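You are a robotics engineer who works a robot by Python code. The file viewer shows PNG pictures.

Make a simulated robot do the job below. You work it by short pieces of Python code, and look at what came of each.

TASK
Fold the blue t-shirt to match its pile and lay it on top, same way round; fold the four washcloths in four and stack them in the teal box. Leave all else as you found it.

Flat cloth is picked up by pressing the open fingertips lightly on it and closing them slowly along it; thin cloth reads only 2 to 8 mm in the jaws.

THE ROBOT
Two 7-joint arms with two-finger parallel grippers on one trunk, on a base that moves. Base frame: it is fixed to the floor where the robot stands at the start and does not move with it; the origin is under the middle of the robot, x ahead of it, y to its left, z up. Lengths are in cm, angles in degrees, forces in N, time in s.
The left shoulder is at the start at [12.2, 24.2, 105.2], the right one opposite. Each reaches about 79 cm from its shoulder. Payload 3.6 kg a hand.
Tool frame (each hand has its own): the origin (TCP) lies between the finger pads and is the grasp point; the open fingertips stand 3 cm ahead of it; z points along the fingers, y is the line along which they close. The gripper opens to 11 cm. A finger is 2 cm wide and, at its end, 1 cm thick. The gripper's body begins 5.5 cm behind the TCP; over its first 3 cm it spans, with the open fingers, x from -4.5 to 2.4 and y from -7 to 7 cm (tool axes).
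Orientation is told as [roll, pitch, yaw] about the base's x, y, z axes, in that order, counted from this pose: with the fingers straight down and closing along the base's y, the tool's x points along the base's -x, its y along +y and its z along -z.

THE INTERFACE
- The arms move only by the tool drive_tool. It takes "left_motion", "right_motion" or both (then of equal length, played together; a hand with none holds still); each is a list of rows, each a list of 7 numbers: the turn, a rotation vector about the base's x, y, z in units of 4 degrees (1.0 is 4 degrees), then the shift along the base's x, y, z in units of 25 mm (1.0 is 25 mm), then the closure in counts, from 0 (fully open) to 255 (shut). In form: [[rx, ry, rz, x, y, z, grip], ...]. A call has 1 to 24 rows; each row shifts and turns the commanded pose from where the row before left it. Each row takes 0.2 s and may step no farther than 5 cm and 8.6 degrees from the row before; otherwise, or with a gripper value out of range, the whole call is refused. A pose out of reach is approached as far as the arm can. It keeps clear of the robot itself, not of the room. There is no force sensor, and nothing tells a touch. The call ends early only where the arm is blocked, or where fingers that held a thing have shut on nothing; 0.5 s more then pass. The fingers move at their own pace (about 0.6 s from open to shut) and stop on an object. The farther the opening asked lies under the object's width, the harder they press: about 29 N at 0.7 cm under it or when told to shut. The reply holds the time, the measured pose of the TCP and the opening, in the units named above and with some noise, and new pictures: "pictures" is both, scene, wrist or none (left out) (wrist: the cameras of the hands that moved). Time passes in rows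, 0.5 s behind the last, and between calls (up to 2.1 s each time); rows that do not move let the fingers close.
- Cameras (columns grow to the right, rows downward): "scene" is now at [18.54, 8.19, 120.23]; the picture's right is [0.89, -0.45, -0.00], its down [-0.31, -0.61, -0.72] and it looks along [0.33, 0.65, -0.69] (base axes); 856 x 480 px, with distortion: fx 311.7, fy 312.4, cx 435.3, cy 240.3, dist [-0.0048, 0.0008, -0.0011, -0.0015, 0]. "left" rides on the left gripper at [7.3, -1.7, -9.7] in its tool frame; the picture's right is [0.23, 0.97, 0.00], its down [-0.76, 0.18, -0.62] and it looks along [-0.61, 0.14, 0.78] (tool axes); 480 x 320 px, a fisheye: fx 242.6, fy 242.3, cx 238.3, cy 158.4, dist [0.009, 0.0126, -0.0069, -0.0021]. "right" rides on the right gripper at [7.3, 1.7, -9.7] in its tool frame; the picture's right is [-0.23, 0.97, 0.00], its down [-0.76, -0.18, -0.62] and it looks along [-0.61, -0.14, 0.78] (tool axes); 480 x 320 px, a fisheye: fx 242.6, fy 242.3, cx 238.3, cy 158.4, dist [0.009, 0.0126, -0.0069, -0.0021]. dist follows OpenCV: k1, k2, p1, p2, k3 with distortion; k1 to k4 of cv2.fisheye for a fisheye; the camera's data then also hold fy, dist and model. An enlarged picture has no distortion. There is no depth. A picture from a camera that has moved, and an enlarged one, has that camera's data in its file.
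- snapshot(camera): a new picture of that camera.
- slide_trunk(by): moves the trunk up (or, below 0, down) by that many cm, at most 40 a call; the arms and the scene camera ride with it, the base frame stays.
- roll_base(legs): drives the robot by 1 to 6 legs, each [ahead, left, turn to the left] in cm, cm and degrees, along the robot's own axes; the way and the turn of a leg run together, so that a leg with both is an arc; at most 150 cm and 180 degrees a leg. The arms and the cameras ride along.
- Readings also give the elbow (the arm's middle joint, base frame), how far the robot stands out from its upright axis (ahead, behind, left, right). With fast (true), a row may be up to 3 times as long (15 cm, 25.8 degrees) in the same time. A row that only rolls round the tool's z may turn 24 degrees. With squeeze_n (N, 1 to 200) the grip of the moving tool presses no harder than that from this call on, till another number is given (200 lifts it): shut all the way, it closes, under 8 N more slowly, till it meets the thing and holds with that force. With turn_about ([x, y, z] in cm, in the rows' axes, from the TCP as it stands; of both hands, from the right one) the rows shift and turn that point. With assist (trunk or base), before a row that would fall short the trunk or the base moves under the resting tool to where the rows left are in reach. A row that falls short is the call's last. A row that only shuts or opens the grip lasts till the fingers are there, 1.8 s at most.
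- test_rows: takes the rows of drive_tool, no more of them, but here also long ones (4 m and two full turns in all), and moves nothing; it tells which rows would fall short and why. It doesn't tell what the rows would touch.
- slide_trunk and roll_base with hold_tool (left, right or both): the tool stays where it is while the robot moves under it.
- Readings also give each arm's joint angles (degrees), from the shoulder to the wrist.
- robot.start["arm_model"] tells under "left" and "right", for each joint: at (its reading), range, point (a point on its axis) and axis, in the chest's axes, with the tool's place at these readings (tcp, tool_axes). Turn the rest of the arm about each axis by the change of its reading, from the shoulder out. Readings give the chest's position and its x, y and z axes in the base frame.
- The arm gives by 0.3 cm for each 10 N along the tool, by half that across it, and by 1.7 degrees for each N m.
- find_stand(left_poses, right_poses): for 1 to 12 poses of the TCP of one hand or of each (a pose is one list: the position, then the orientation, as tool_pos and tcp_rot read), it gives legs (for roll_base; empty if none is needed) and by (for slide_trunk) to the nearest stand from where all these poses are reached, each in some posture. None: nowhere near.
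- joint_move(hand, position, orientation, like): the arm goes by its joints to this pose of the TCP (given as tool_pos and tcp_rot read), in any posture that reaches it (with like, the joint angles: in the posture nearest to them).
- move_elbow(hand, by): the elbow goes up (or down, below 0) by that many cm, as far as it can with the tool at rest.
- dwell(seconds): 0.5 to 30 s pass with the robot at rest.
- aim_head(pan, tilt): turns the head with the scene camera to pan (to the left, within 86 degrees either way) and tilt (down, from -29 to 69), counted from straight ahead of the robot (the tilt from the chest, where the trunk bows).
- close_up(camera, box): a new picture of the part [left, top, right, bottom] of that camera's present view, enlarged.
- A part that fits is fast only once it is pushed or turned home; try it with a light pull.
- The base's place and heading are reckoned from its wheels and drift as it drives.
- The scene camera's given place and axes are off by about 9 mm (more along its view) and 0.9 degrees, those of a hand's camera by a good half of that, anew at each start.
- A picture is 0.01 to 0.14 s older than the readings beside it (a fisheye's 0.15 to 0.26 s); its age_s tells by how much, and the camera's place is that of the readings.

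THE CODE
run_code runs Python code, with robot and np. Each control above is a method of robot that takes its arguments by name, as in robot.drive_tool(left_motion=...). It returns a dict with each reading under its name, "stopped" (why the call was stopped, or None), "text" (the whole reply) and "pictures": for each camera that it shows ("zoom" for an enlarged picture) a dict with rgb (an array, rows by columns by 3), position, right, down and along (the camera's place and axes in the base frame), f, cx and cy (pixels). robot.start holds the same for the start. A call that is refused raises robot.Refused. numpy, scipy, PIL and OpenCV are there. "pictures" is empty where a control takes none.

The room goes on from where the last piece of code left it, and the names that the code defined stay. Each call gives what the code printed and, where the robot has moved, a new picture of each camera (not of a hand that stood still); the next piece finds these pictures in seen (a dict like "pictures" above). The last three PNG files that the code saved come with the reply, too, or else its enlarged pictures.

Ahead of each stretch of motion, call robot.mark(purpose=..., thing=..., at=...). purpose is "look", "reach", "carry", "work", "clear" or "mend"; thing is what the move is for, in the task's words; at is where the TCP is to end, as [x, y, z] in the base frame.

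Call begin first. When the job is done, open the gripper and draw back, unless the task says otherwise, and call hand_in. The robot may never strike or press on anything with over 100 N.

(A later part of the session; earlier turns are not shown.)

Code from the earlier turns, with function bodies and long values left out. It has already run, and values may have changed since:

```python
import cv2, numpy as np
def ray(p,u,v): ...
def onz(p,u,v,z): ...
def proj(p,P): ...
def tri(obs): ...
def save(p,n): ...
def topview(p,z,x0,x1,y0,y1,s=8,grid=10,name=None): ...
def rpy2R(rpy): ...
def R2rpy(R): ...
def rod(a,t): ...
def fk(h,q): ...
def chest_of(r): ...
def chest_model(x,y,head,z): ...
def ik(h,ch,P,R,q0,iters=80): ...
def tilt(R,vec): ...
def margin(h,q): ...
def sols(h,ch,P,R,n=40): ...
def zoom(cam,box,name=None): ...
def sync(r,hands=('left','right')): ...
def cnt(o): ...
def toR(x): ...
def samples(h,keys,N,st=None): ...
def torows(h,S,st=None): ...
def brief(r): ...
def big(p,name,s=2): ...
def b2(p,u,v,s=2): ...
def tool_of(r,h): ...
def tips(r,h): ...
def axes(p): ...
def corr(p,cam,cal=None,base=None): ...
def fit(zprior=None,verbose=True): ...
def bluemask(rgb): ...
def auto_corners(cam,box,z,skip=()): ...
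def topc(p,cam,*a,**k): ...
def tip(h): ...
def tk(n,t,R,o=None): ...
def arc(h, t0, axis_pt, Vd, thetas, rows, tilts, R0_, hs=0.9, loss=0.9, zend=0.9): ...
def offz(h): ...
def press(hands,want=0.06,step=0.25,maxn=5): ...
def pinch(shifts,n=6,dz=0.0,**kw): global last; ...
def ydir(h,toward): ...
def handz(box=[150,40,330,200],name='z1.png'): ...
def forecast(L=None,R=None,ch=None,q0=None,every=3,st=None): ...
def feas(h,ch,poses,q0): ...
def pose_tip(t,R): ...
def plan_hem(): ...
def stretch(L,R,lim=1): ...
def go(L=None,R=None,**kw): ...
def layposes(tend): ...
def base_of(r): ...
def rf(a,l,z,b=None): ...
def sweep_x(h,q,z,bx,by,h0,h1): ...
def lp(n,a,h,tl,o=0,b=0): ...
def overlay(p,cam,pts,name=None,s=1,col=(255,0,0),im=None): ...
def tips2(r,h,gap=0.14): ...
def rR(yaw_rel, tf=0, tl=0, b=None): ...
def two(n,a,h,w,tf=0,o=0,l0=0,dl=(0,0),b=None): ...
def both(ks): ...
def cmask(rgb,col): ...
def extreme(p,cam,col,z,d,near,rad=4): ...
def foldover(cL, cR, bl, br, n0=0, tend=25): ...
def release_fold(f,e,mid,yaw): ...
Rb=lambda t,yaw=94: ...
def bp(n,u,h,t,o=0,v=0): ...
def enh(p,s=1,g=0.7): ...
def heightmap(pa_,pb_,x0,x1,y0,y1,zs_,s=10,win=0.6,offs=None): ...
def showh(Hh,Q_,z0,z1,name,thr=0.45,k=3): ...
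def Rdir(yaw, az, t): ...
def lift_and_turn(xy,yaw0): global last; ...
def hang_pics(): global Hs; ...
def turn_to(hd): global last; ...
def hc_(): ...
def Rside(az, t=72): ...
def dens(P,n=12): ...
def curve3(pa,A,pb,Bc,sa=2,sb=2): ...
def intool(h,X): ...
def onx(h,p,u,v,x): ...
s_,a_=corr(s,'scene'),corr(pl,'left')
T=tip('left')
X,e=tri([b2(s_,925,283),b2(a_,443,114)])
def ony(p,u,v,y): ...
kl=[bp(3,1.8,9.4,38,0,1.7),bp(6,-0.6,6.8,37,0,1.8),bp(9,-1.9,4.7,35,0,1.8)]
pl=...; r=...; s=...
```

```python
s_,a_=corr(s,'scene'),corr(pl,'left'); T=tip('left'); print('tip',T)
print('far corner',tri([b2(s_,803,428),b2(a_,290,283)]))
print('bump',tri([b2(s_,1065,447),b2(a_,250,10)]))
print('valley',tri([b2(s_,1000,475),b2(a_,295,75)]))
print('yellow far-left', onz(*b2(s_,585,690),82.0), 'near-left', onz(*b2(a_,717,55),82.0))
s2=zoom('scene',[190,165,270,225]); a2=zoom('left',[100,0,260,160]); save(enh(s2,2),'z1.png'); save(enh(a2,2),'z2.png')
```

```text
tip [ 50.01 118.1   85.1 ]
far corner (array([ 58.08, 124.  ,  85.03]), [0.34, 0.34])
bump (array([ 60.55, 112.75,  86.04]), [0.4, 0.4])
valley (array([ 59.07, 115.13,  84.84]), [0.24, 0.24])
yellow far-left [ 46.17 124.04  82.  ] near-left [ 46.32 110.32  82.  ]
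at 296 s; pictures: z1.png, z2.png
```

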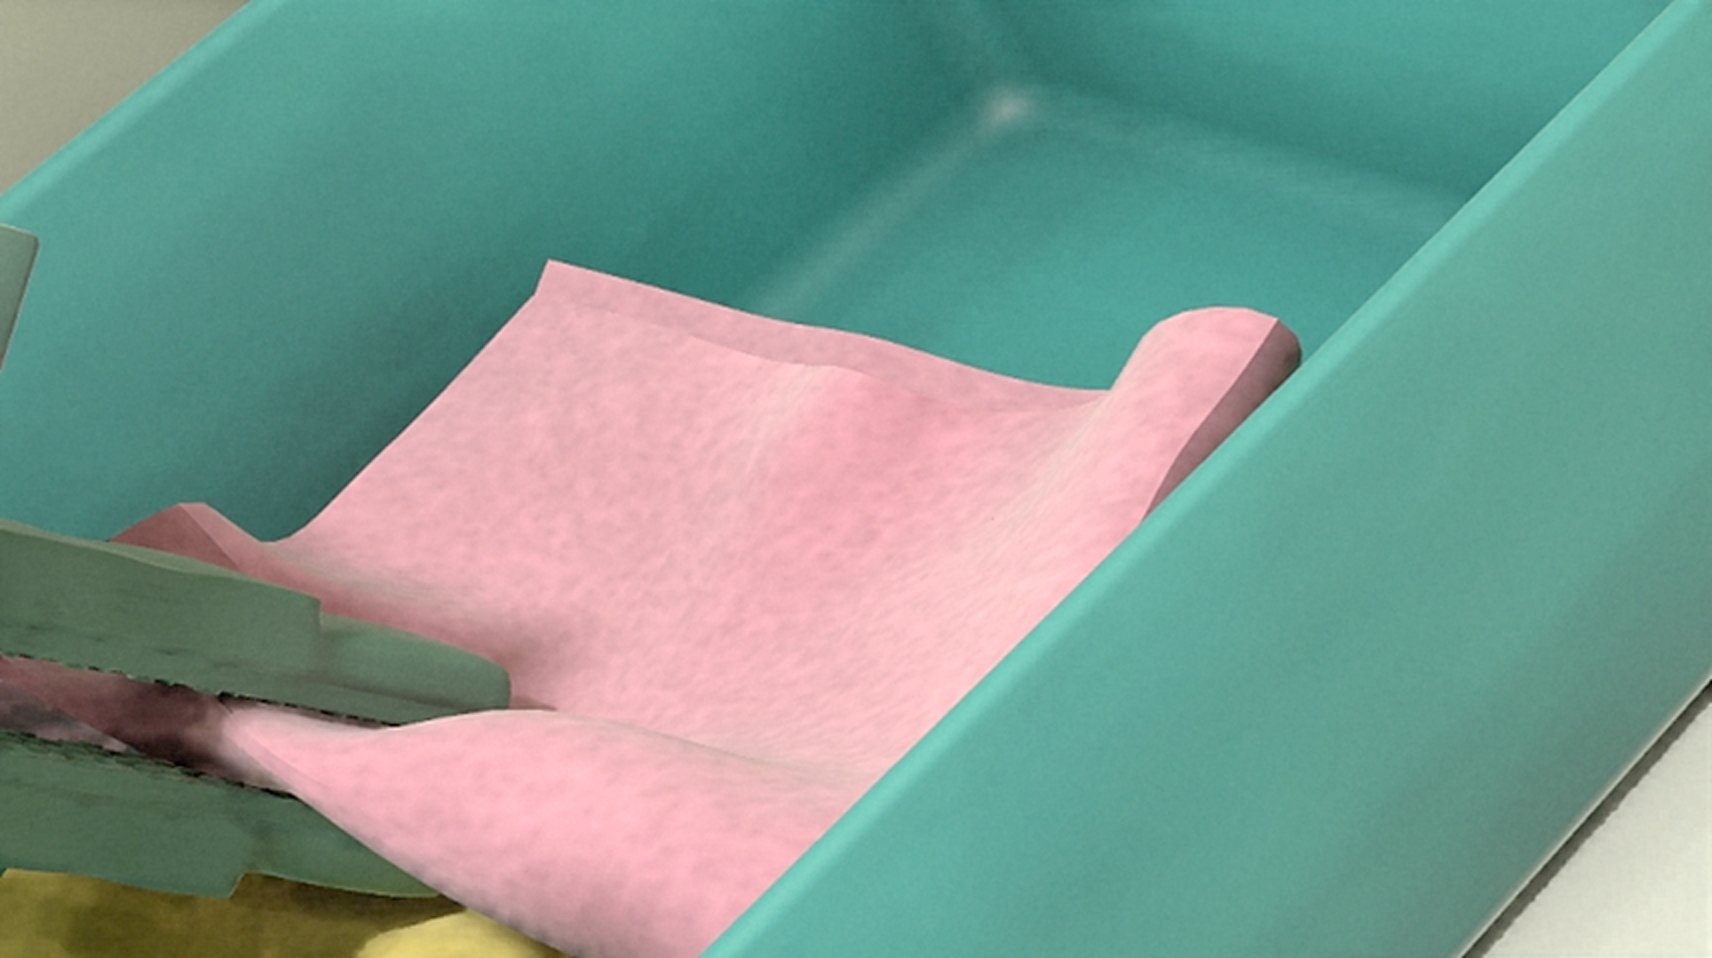

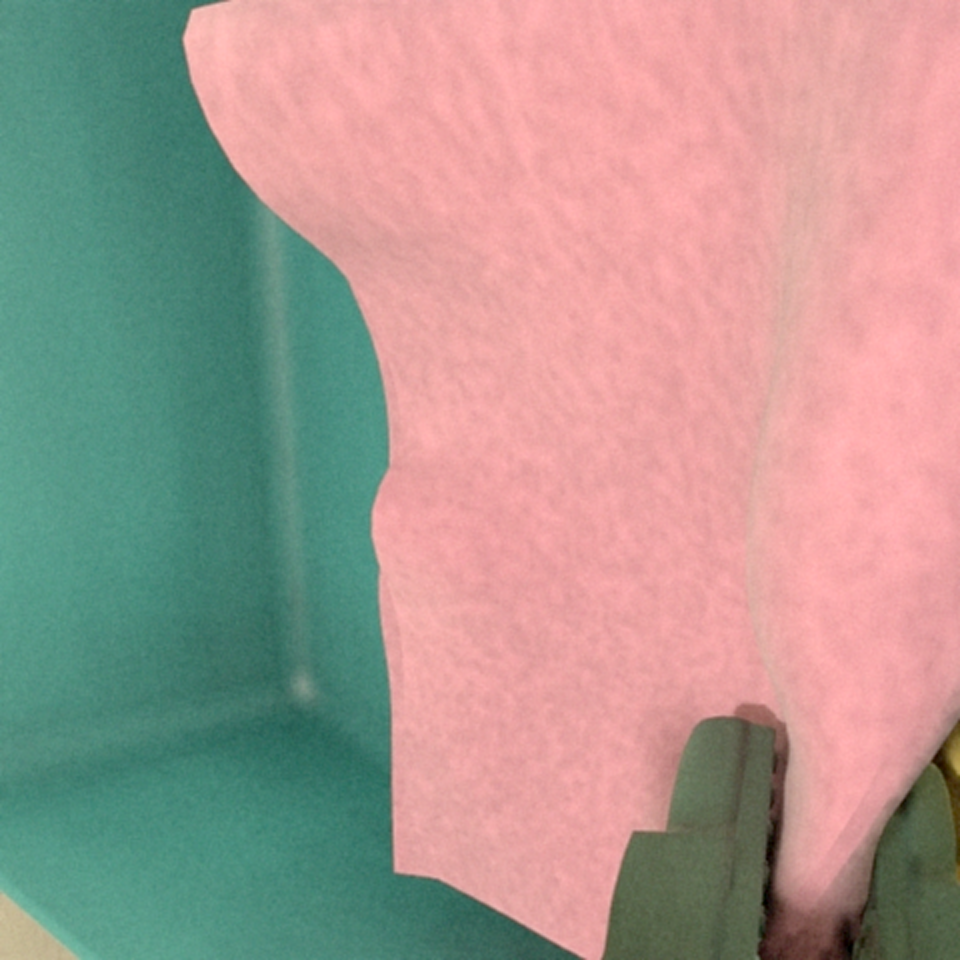

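```python
kl=[bp(2,-2.5,5.2,27,4.0,1.8),bp(5,-5.0,5.2,12,7.0,1.8),bp(11,-3.5,18,10,5.0,0.5)]
r=go(kl,None,test=True)
if 'every row is in reach' in r['text']:
    robot.mark(purpose='clear',thing='pink washcloth',at=[float(v) for v in kl[-1][1]])
    r=go(kl,None)
    s=zoom('scene',[160,150,290,260]); pl=robot.snapshot(camera='left')['pictures']['left']
    save(enh(s,2),'z1.png'); save(enh(pl,2),'z2.png'); topc(pl,'left',83.3,36,70,102,130,s=28,grid=2,name='z3.png')
```

```text
left max step 3.1 max turn 5.5
every row is in reach
t 298.5 stopped None
  left [48.07, 116.66, 101.25] [-10.2, -0.1, 93.2] open 5.0 off [ 0.11 -0.03 -0.1 ] 0.3 q [103, 55, -100, 60, 125, -92, 102] elb [18, 105, 121]
  right [42.82, 59.1, 100.05] [-0.3, 0.0, 42.4] open 2.96 off [ 0.06  0.05 -0.08] 0.1 q [121, 14, -113, 126, 121, -75, 106] elb [56, 37, 131]
at 298 s; pictures: scene, left, z1.png, z2.png, z3.png
```

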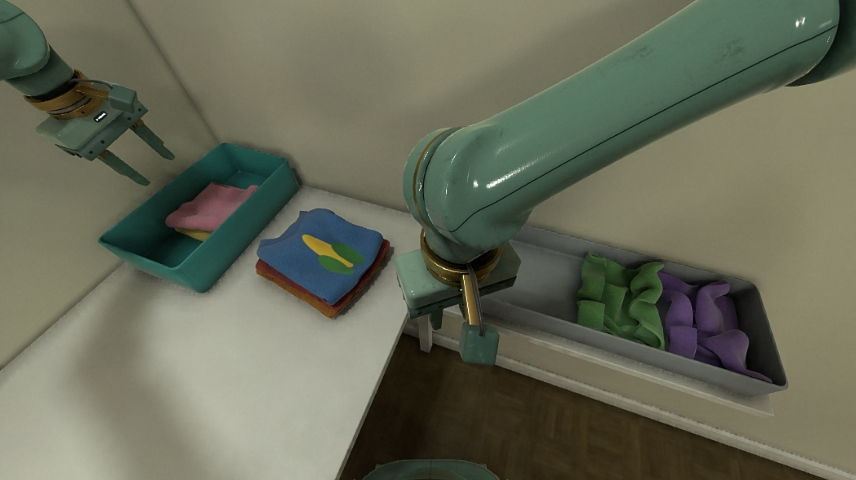

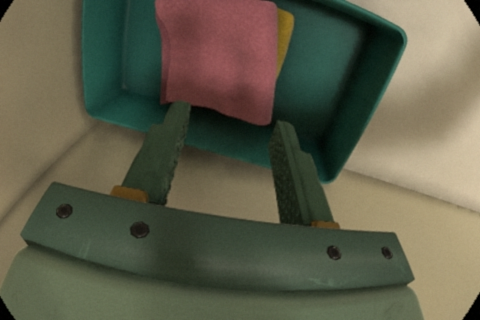

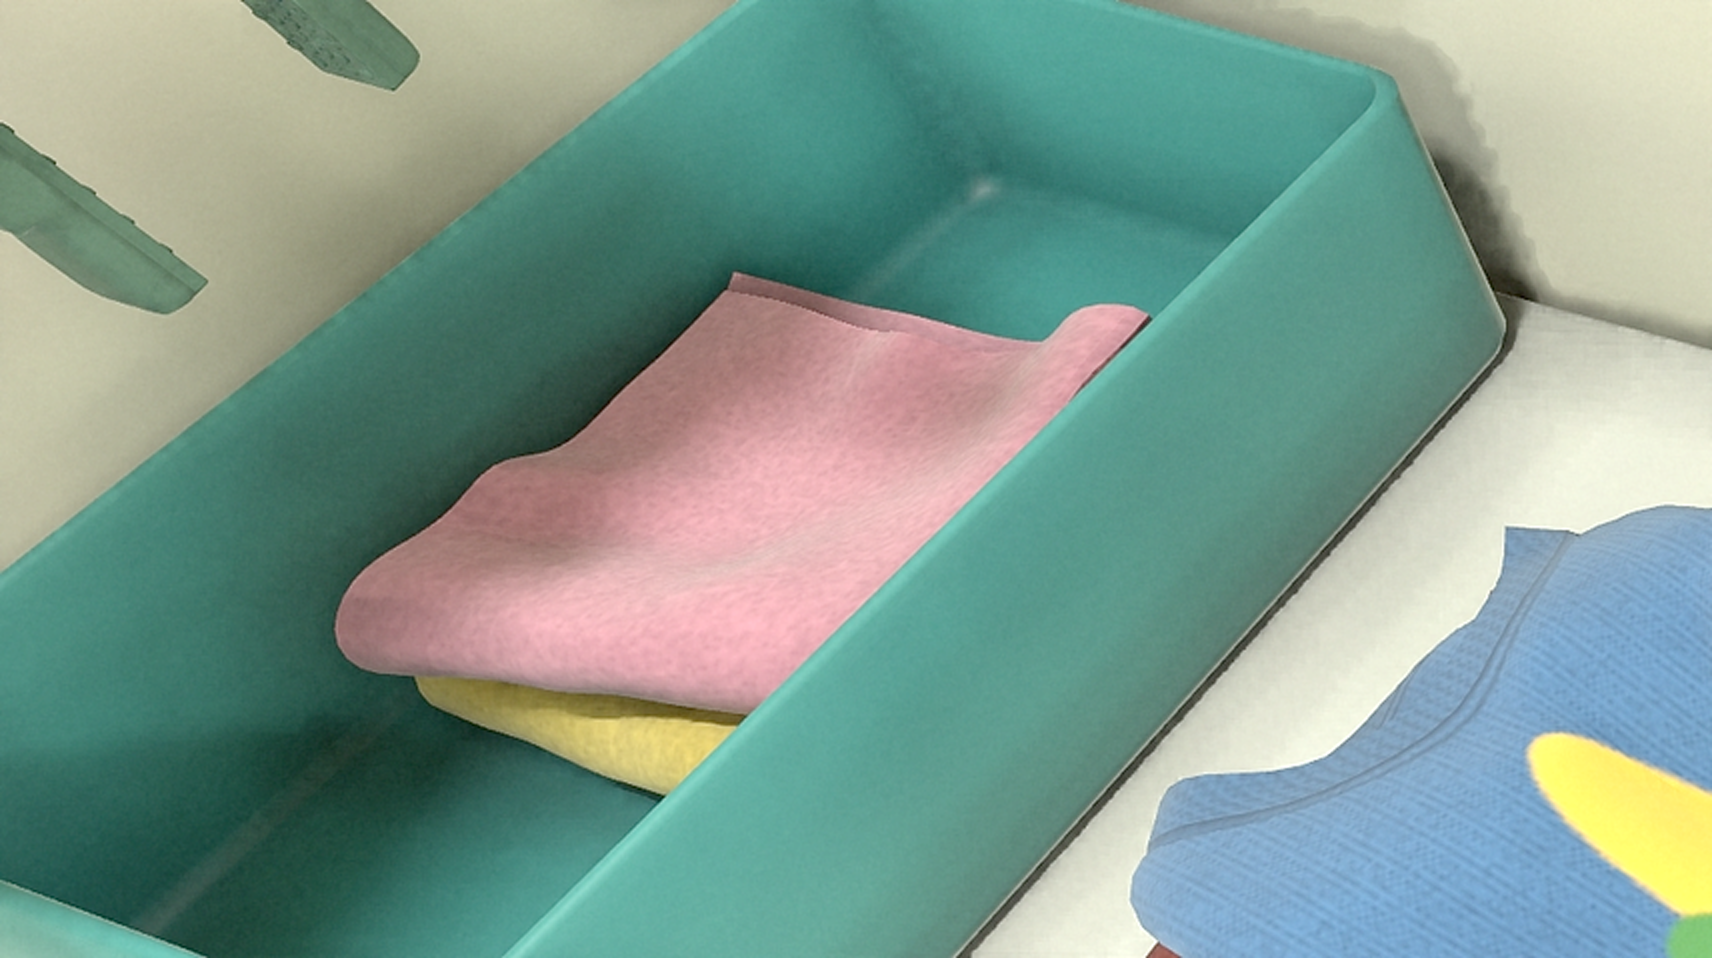

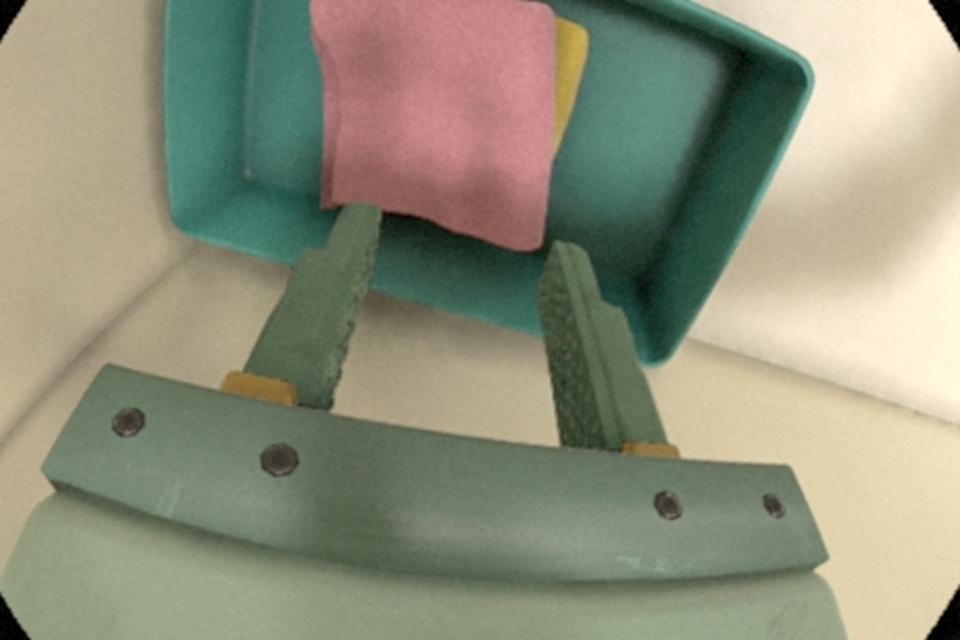

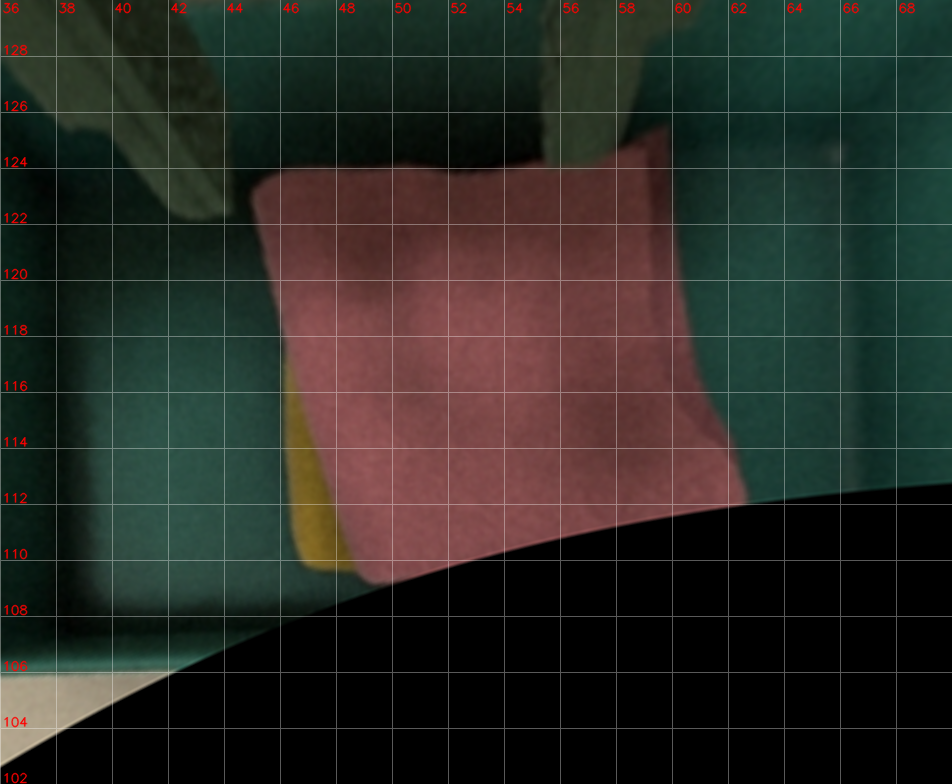

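```python
a2=zoom('left',[145,0,305,135]); save(enh(a2,2),'z1.png')
s_,a_=corr(s,'scene'),corr(pl,'left')
print('far corner strip',tri([b2(s_,737,272),b2(a_,321,207)]))
print('far corner top',tri([b2(s_,728,291),b2(a_,332,204)]))
print('far-left roll',tri([b2(s_,340,630),b2(a_,540,247)]))
print('near end roll',tri([b2(s_,1148,316),b2(a_,310,5)]))
print('valley',tri([b2(s_,1040,342),b2(a_,322,65)]))
```

```text
far corner strip (array([ 59.11, 125.14,  83.86]), [0.36, 0.36])
far corner top (array([ 58.35, 124.63,  83.94]), [0.32, 0.32])
far-left roll (array([ 45.05, 122.43,  84.96]), [0.09, 0.09])
near end roll (array([ 61.09, 112.16,  85.26]), [0.4, 0.4])
valley (array([ 60.29, 115.77,  83.82]), [0.49, 0.49])
at 298 s; pictures: z1.png
```

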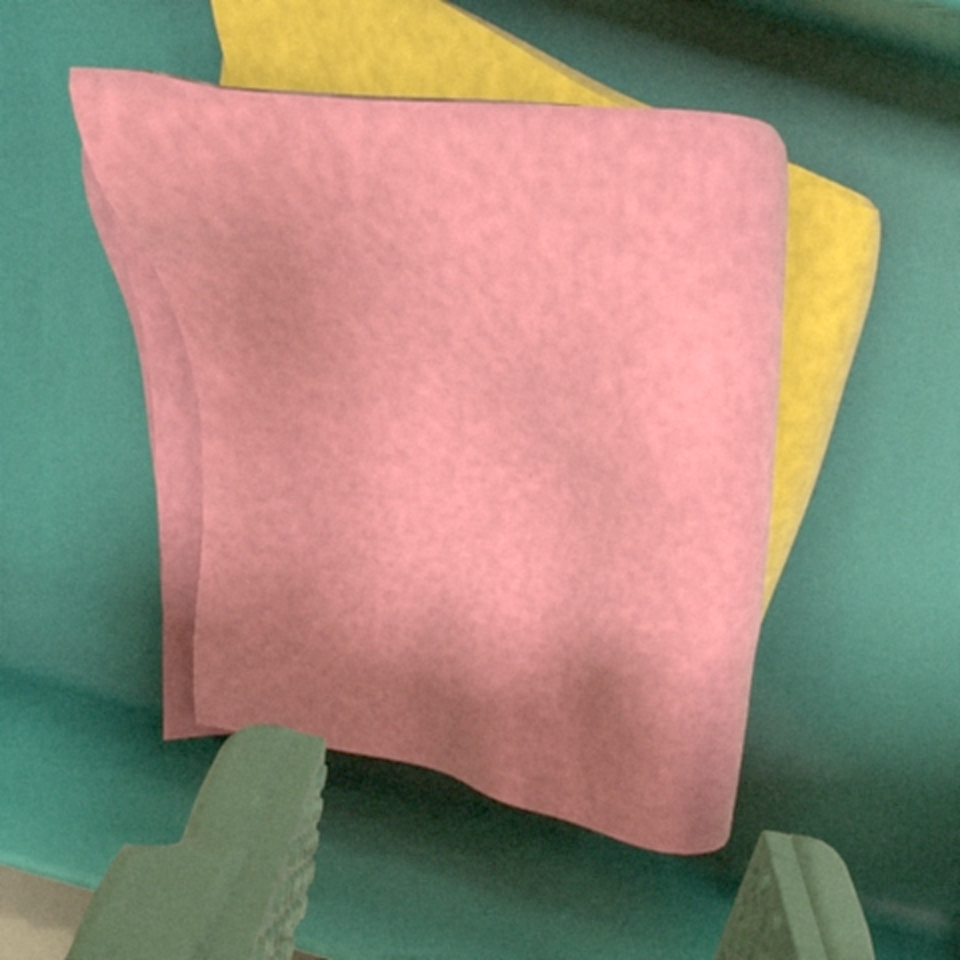

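```python
a3=zoom('left',[120,0,330,150]); s3=zoom('scene',[160,165,265,250])
topc(a3,'left',84.0,40,68,104,128,s=34,grid=2,name='z1.png')
Hh,Q_=heightmap(corr(a2,'left'),corr(s3,'scene'),44,64,107,127,np.arange(81.0,87.6,0.2),s=20,win=0.6)
showh(Hh,Q_,81,87.5,'z2.png',thr=0.35,k=2)
for y in range(124,108,-2):
    i=int((127-y)*20); print(y,[ (round(float(Hh[i,int((x-44)*20)]),1) if Q_[i,int((x-44)*20)]>0.35 else None) for x in range(46,63,2)])
```

```text
offset -0.56 score 0.495
124 [85.0, 85.2, 85.0, None, 84.2, None, 83.8, 83.2, 86.6]
122 [85.0, 85.2, 85.2, 84.4, 84.2, 84.2, 84.0, 83.0, None]
120 [82.2, 85.4, 84.8, 84.4, 84.0, 84.0, 84.2, 83.0, 82.4]
118 [81.4, 85.6, None, 84.2, 84.0, 84.2, None, 82.4, 82.4]
116 [81.6, 84.8, None, None, 84.0, 84.2, 84.2, None, None]
114 [85.8, None, None, None, None, None, None, None, 84.8]
112 [86.2, None, None, None, None, 85.8, 85.6, 85.6, None]
110 [82.4, 86.6, 86.8, 86.8, 87.2, 86.8, None, 85.6, 85.4]
at 298 s; pictures: z1.png, z2.png
```

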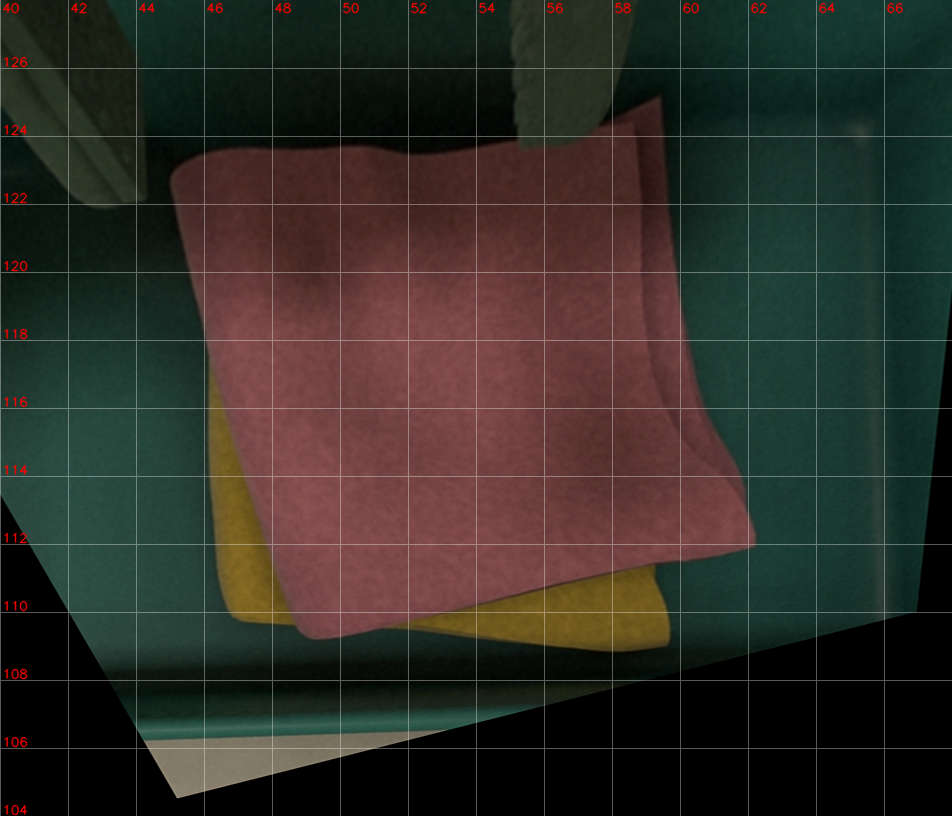

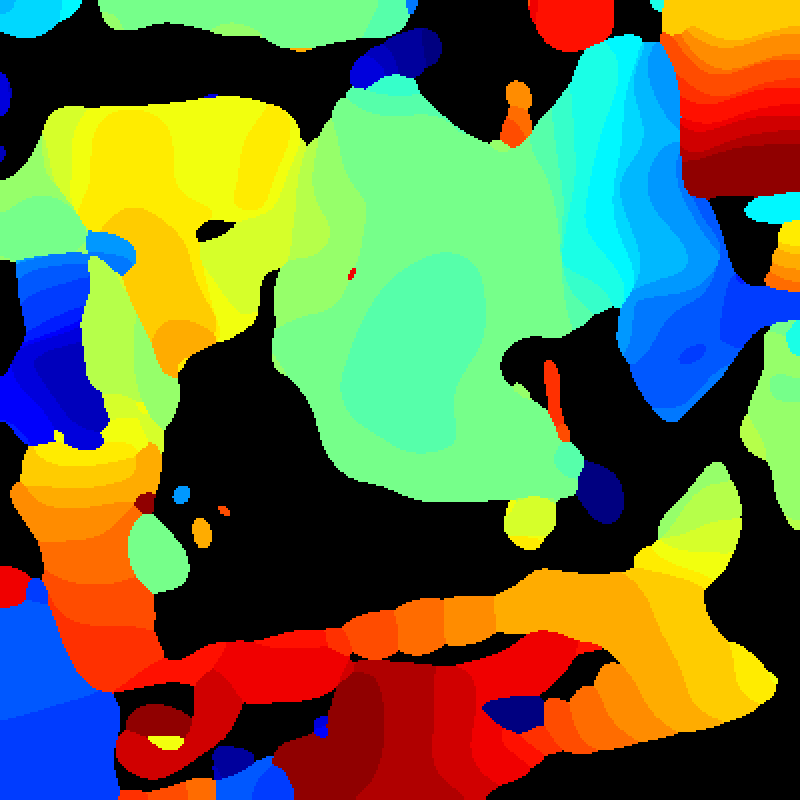

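```python
print('floor far-right corner',tri([b2(s_,985,188),b2(a_,248,175)]))
s4=zoom('scene',[95,135,310,300]); save(enh(s4,2),'z1.png'); save(enh(a3,2),'z2.png')
a4=zoom('left',[150,0,290,30]); save(enh(a4,2),'z3.png')
```

```text
floor far-right corner (array([ 67.03, 126.1 ,  80.51]), [0.51, 0.51])
at 298 s; pictures: z1.png, z2.png, z3.png
```

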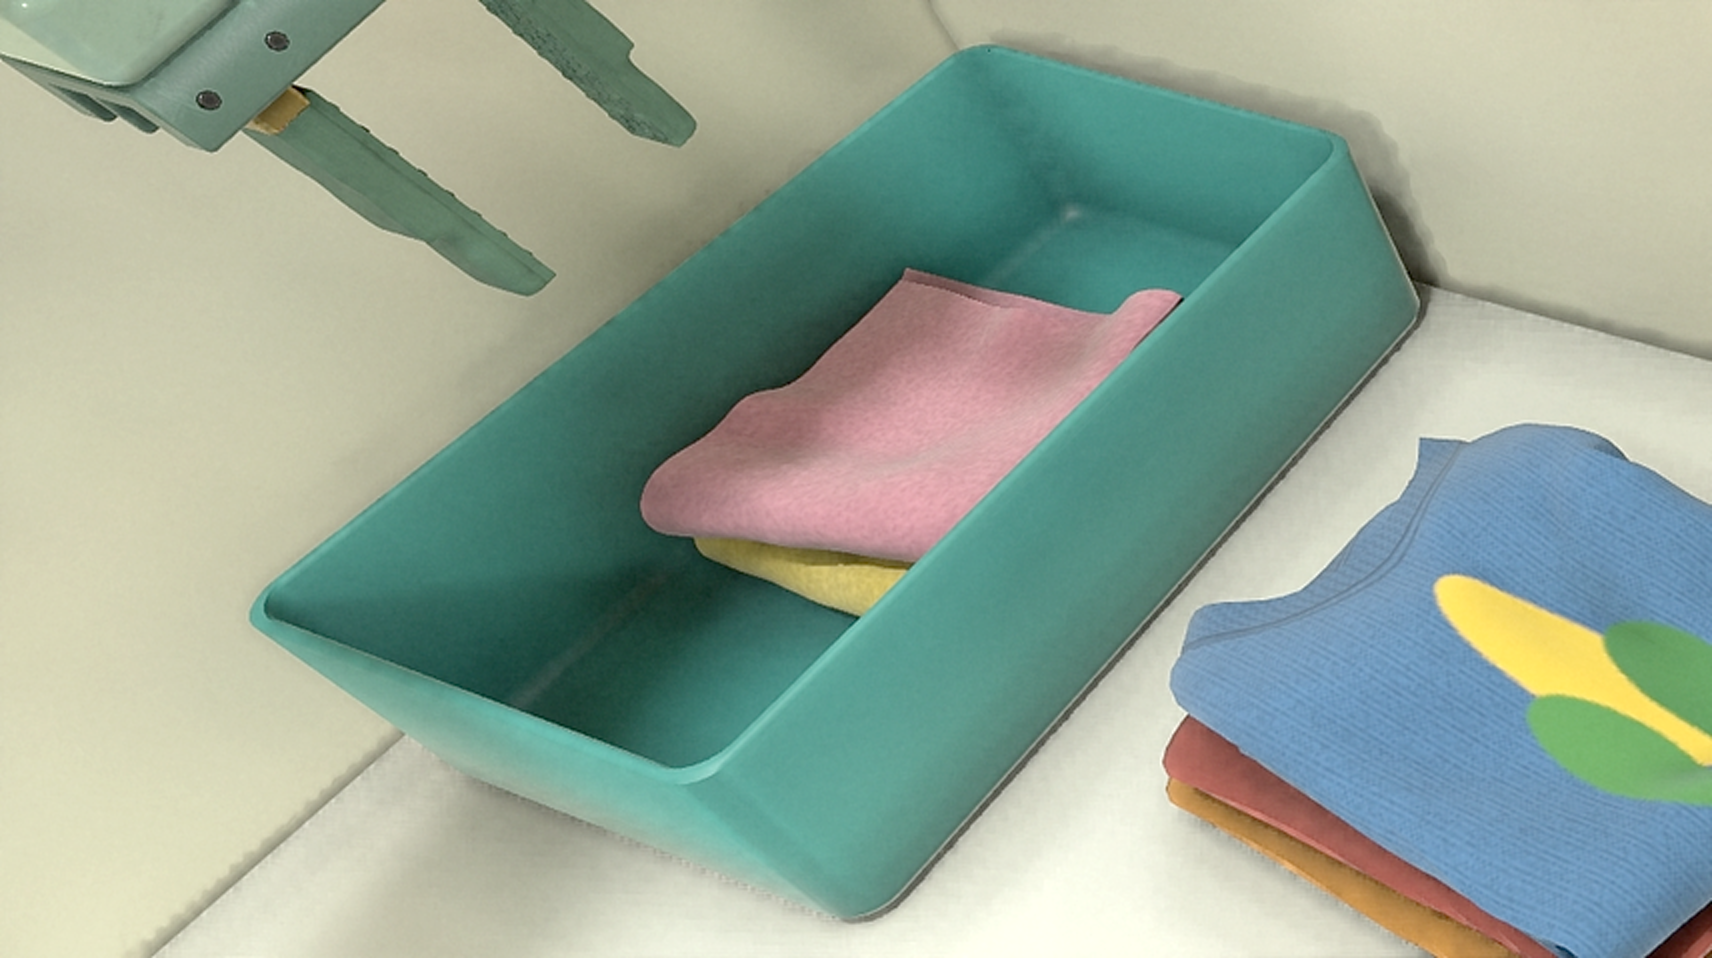

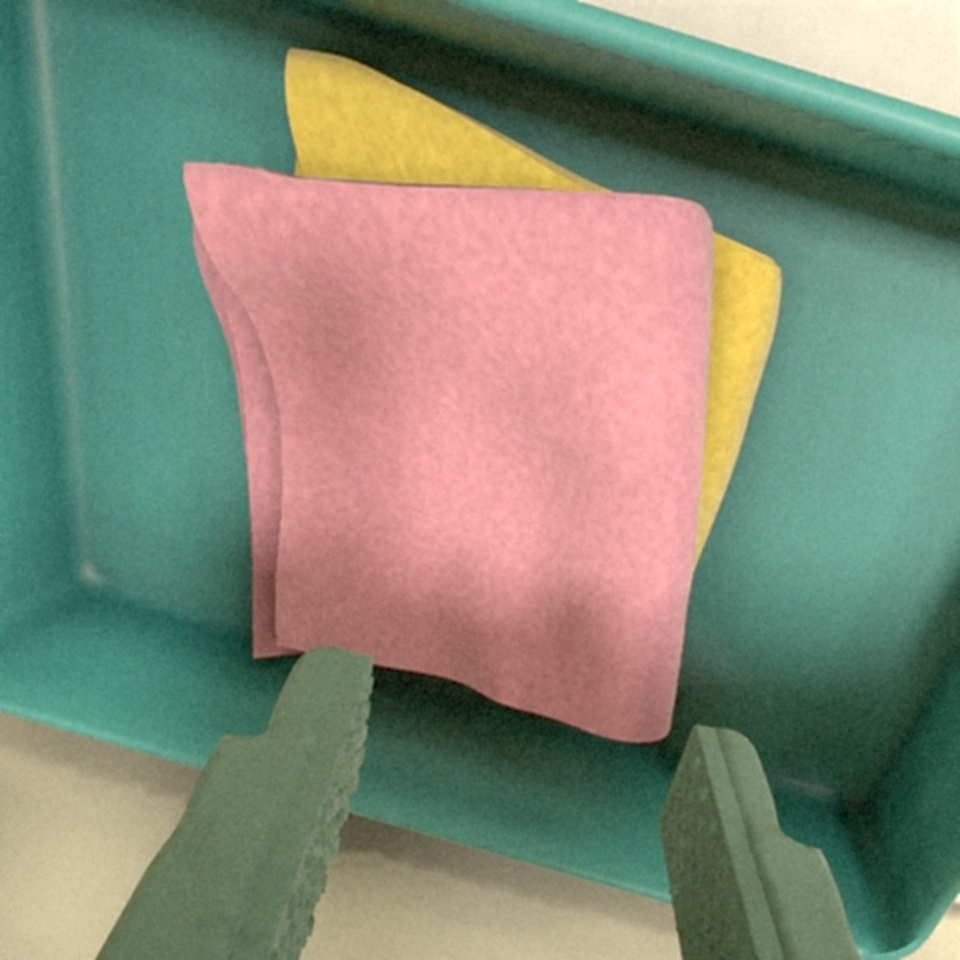

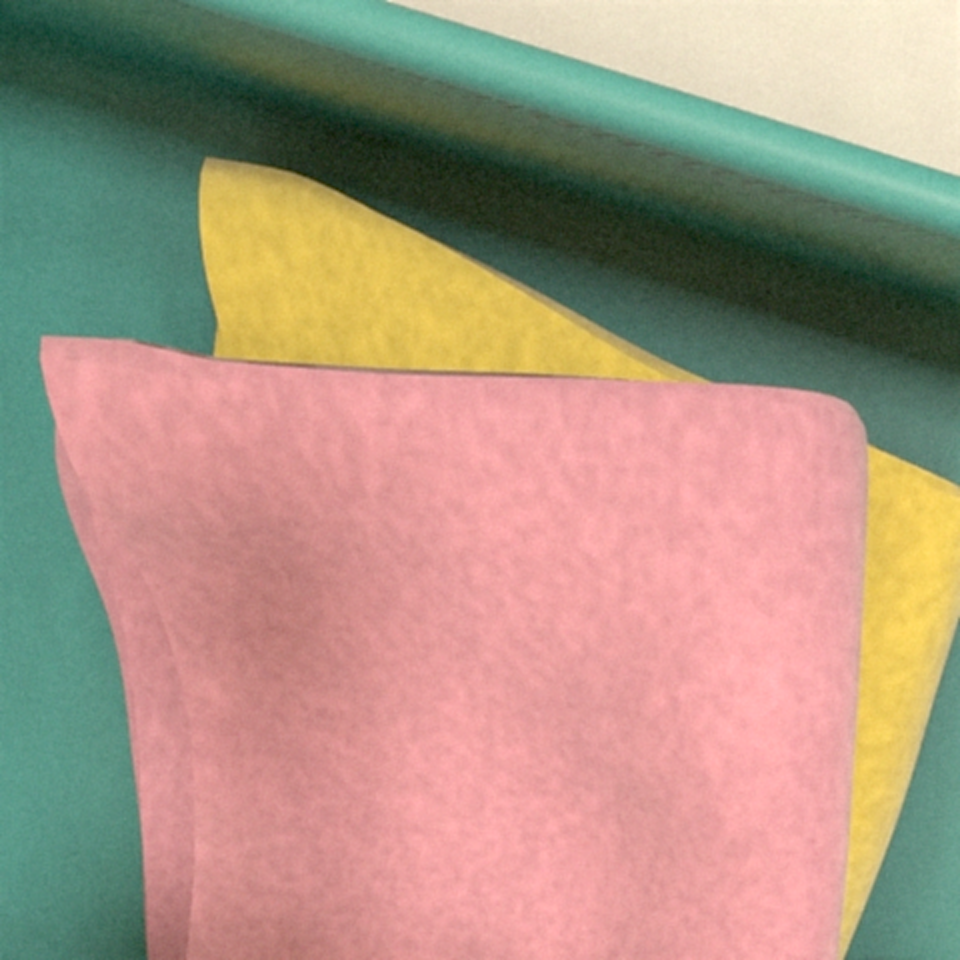

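```python
kl=[tk(18,rf(38,25,102),rR(-90,0,-45),3.0)]
kr=[tk(9,[54,48,97],[0,0,68],3.0),tk(18,[60.5,37.5,91],[0,0,90],3.0)]
q=forecast(kl,kr,every=6); r=go(kl,kr,test=True)
if 'every row is in reach' in r['text']:
    robot.mark(purpose='reach',thing='green washcloth (a corner)',at=[61.0,37.5,85.0])
    r=go(kl,kr)
    b=zoom('right',[130,0,350,200]); s=zoom('scene',[560,240,690,370])
    save(enh(s,2),'z1.png'); save(enh(b,2),'z2.png')
```

```text
left 6 [ 98  74 -92  91 119 -74  62] err 0.0 elbow [  8. 106. 120.]
left 12 [ 91  87 -88 115 135 -64  -5] err 0.0 elbow [  1. 105. 120.]
left 18 [ 90  85 -87 119 148 -75 -45] err 0.0 elbow [  2. 105. 120.]
left elbow max x 17.4 min z 119.5
right 6 [ 119   33 -115  128  120  -82   78] err 0.0 elbow [ 58.  26. 129.]
right 12 [ 115   54 -116  126  117  -89   42] err 0.0 elbow [ 55.  16. 125.]
right 18 [ 107   65 -116  122  110  -87   15] err 0.0 elbow [ 53.  11. 122.]
right elbow max x 57.6 min z 121.6
left max step 1.84 max turn 8.2
right max step 1.76 max turn 2.5
every row is in reach
t 303.7 stopped None
  left [36.49, 89.67, 104.07] [-0.1, -45.6, -67.5] open 3.2 off [ 0.11 -0.05 -0.05] 0.7 q [87, 84, -84, 119, 149, -75, -46] elb [3, 105, 119]
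  right [60.63, 37.52, 93.88] [0.2, -0.1, 90.1] open 2.96 off [ 0.13  0.02 -0.12] 0.2 q [107, 65, -115, 122, 110, -87, 14] elb [53, 11, 121]
at 304 s; pictures: scene, right, left, z1.png, z2.png
```

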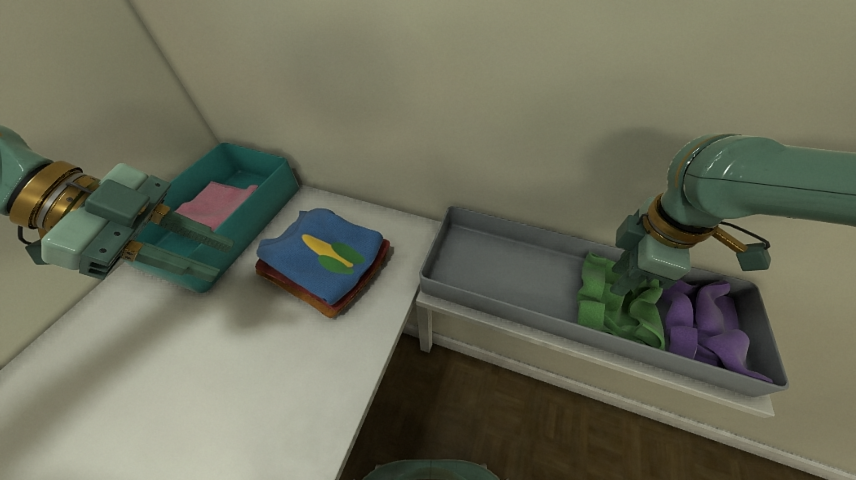

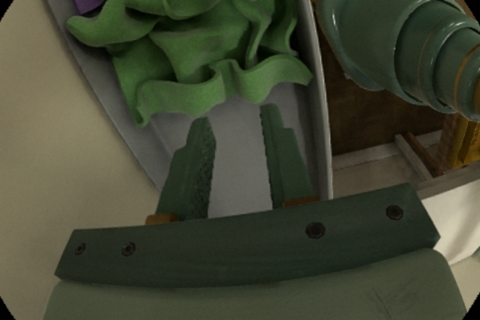

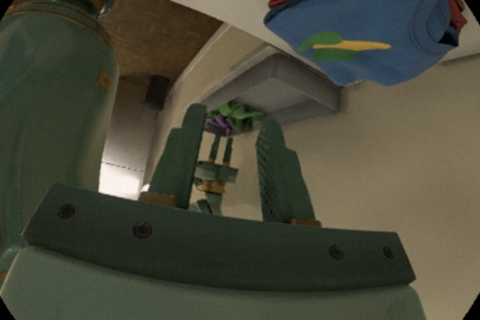

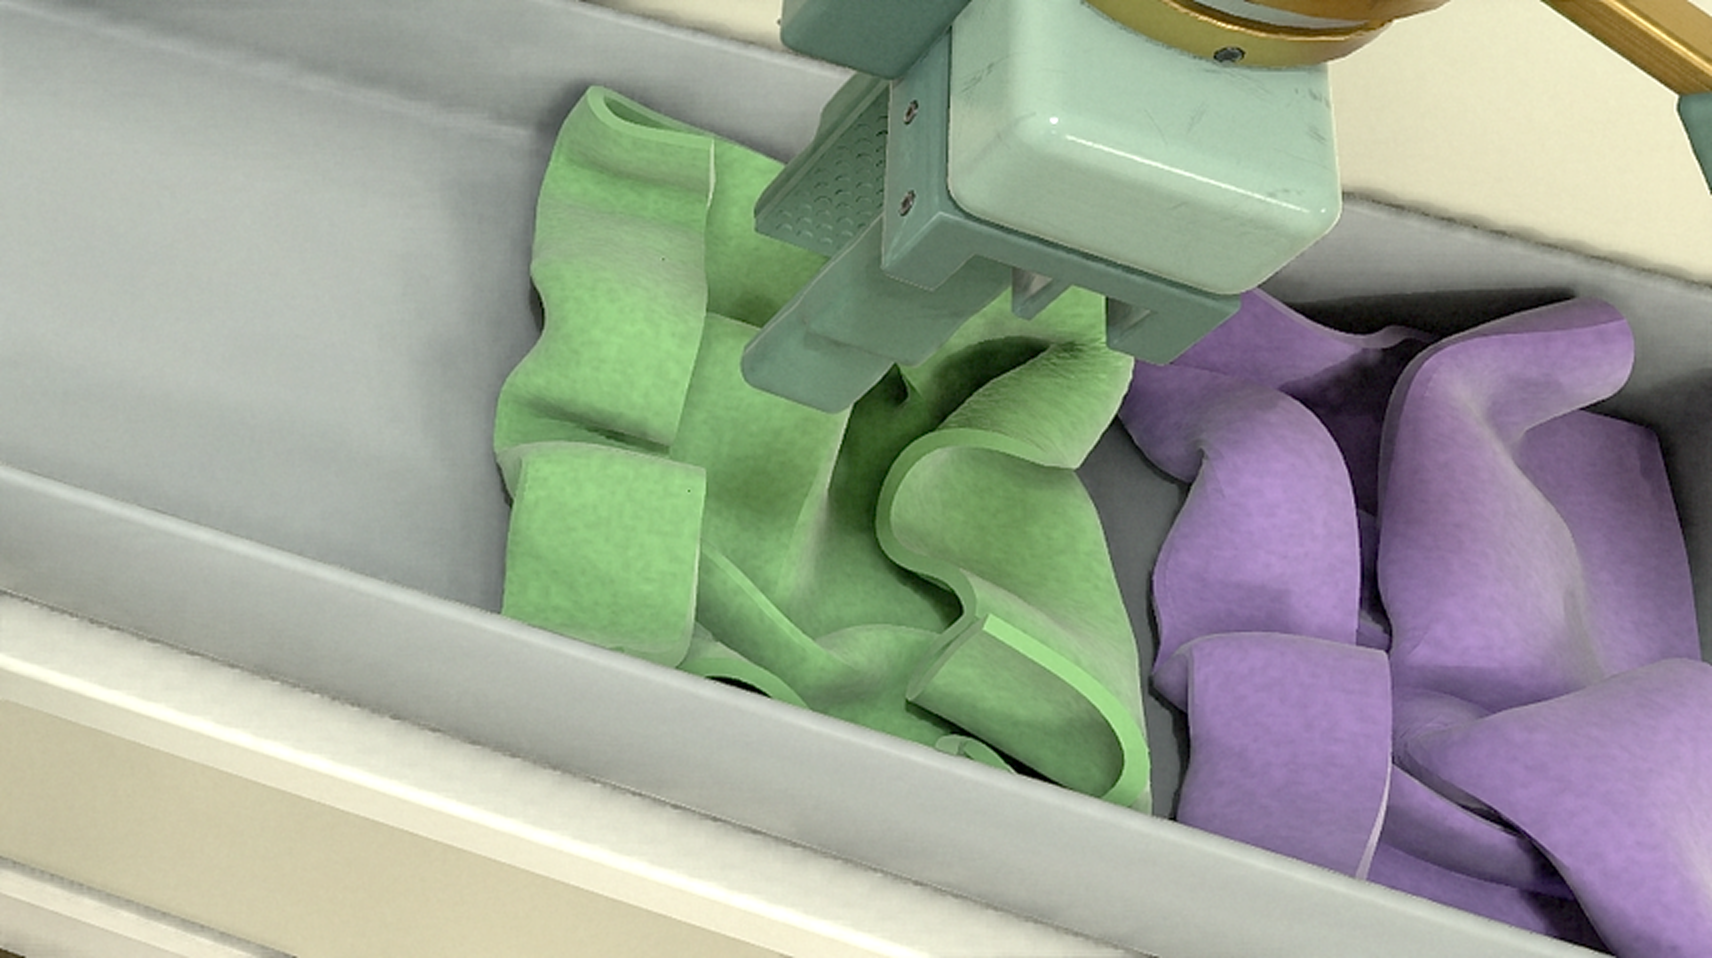

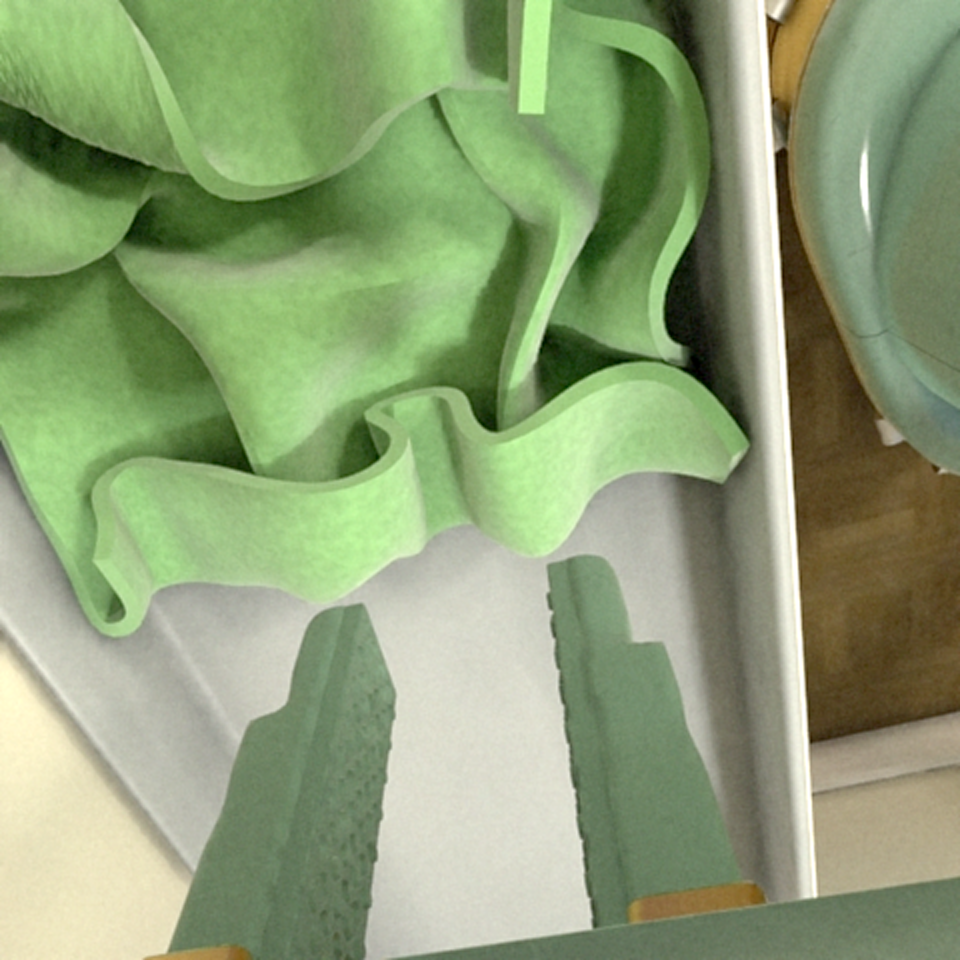

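```python
b3=zoom('right',[200,0,340,100]); s3=zoom('scene',[570,290,680,360])
save(enh(s3,2),'z1.png'); save(enh(b3,2),'z2.png')
b4=zoom('right',[40,0,360,130]); save(enh(b4,2),'z3.png')
s_,b_=corr(s,'scene'),corr(b,'right')
print('curled corner',tri([b2(s_,985,620),b2(b_,532,113)]))
print('wave',tri([b2(s_,703,470),b2(b_,368,415)]))
print('far-left corner',tri([b2(s_,714,140),b2(b_,97,560)]))
for z in (83,84,85): print('near-left',z,onz(*b2(b_,748,447),z))
for uv in [(757,20),(775,400),(797,880)]: print('rim inner',onz(*b2(b_,uv[0]-22,uv[1]),85.5))
```

```text
curled corner (array([58.08, 31.22, 85.83]), [0.21, 0.21])
wave (array([62.7 , 36.08, 81.82]), [0.37, 0.37])
far-left corner (array([70.31, 37.33, 84.53]), [0.14, 0.14])
near-left 83 [53.97 38.92 83.  ]
near-left 84 [54.2  38.48 84.  ]
near-left 85 [54.43 38.03 85.  ]
rim inner [54.52 30.69 85.5 ]
rim inner [54.41 36.83 85.5 ]
rim inner [54.15 52.45 85.5 ]
at 304 s; pictures: z1.png, z2.png, z3.png
```

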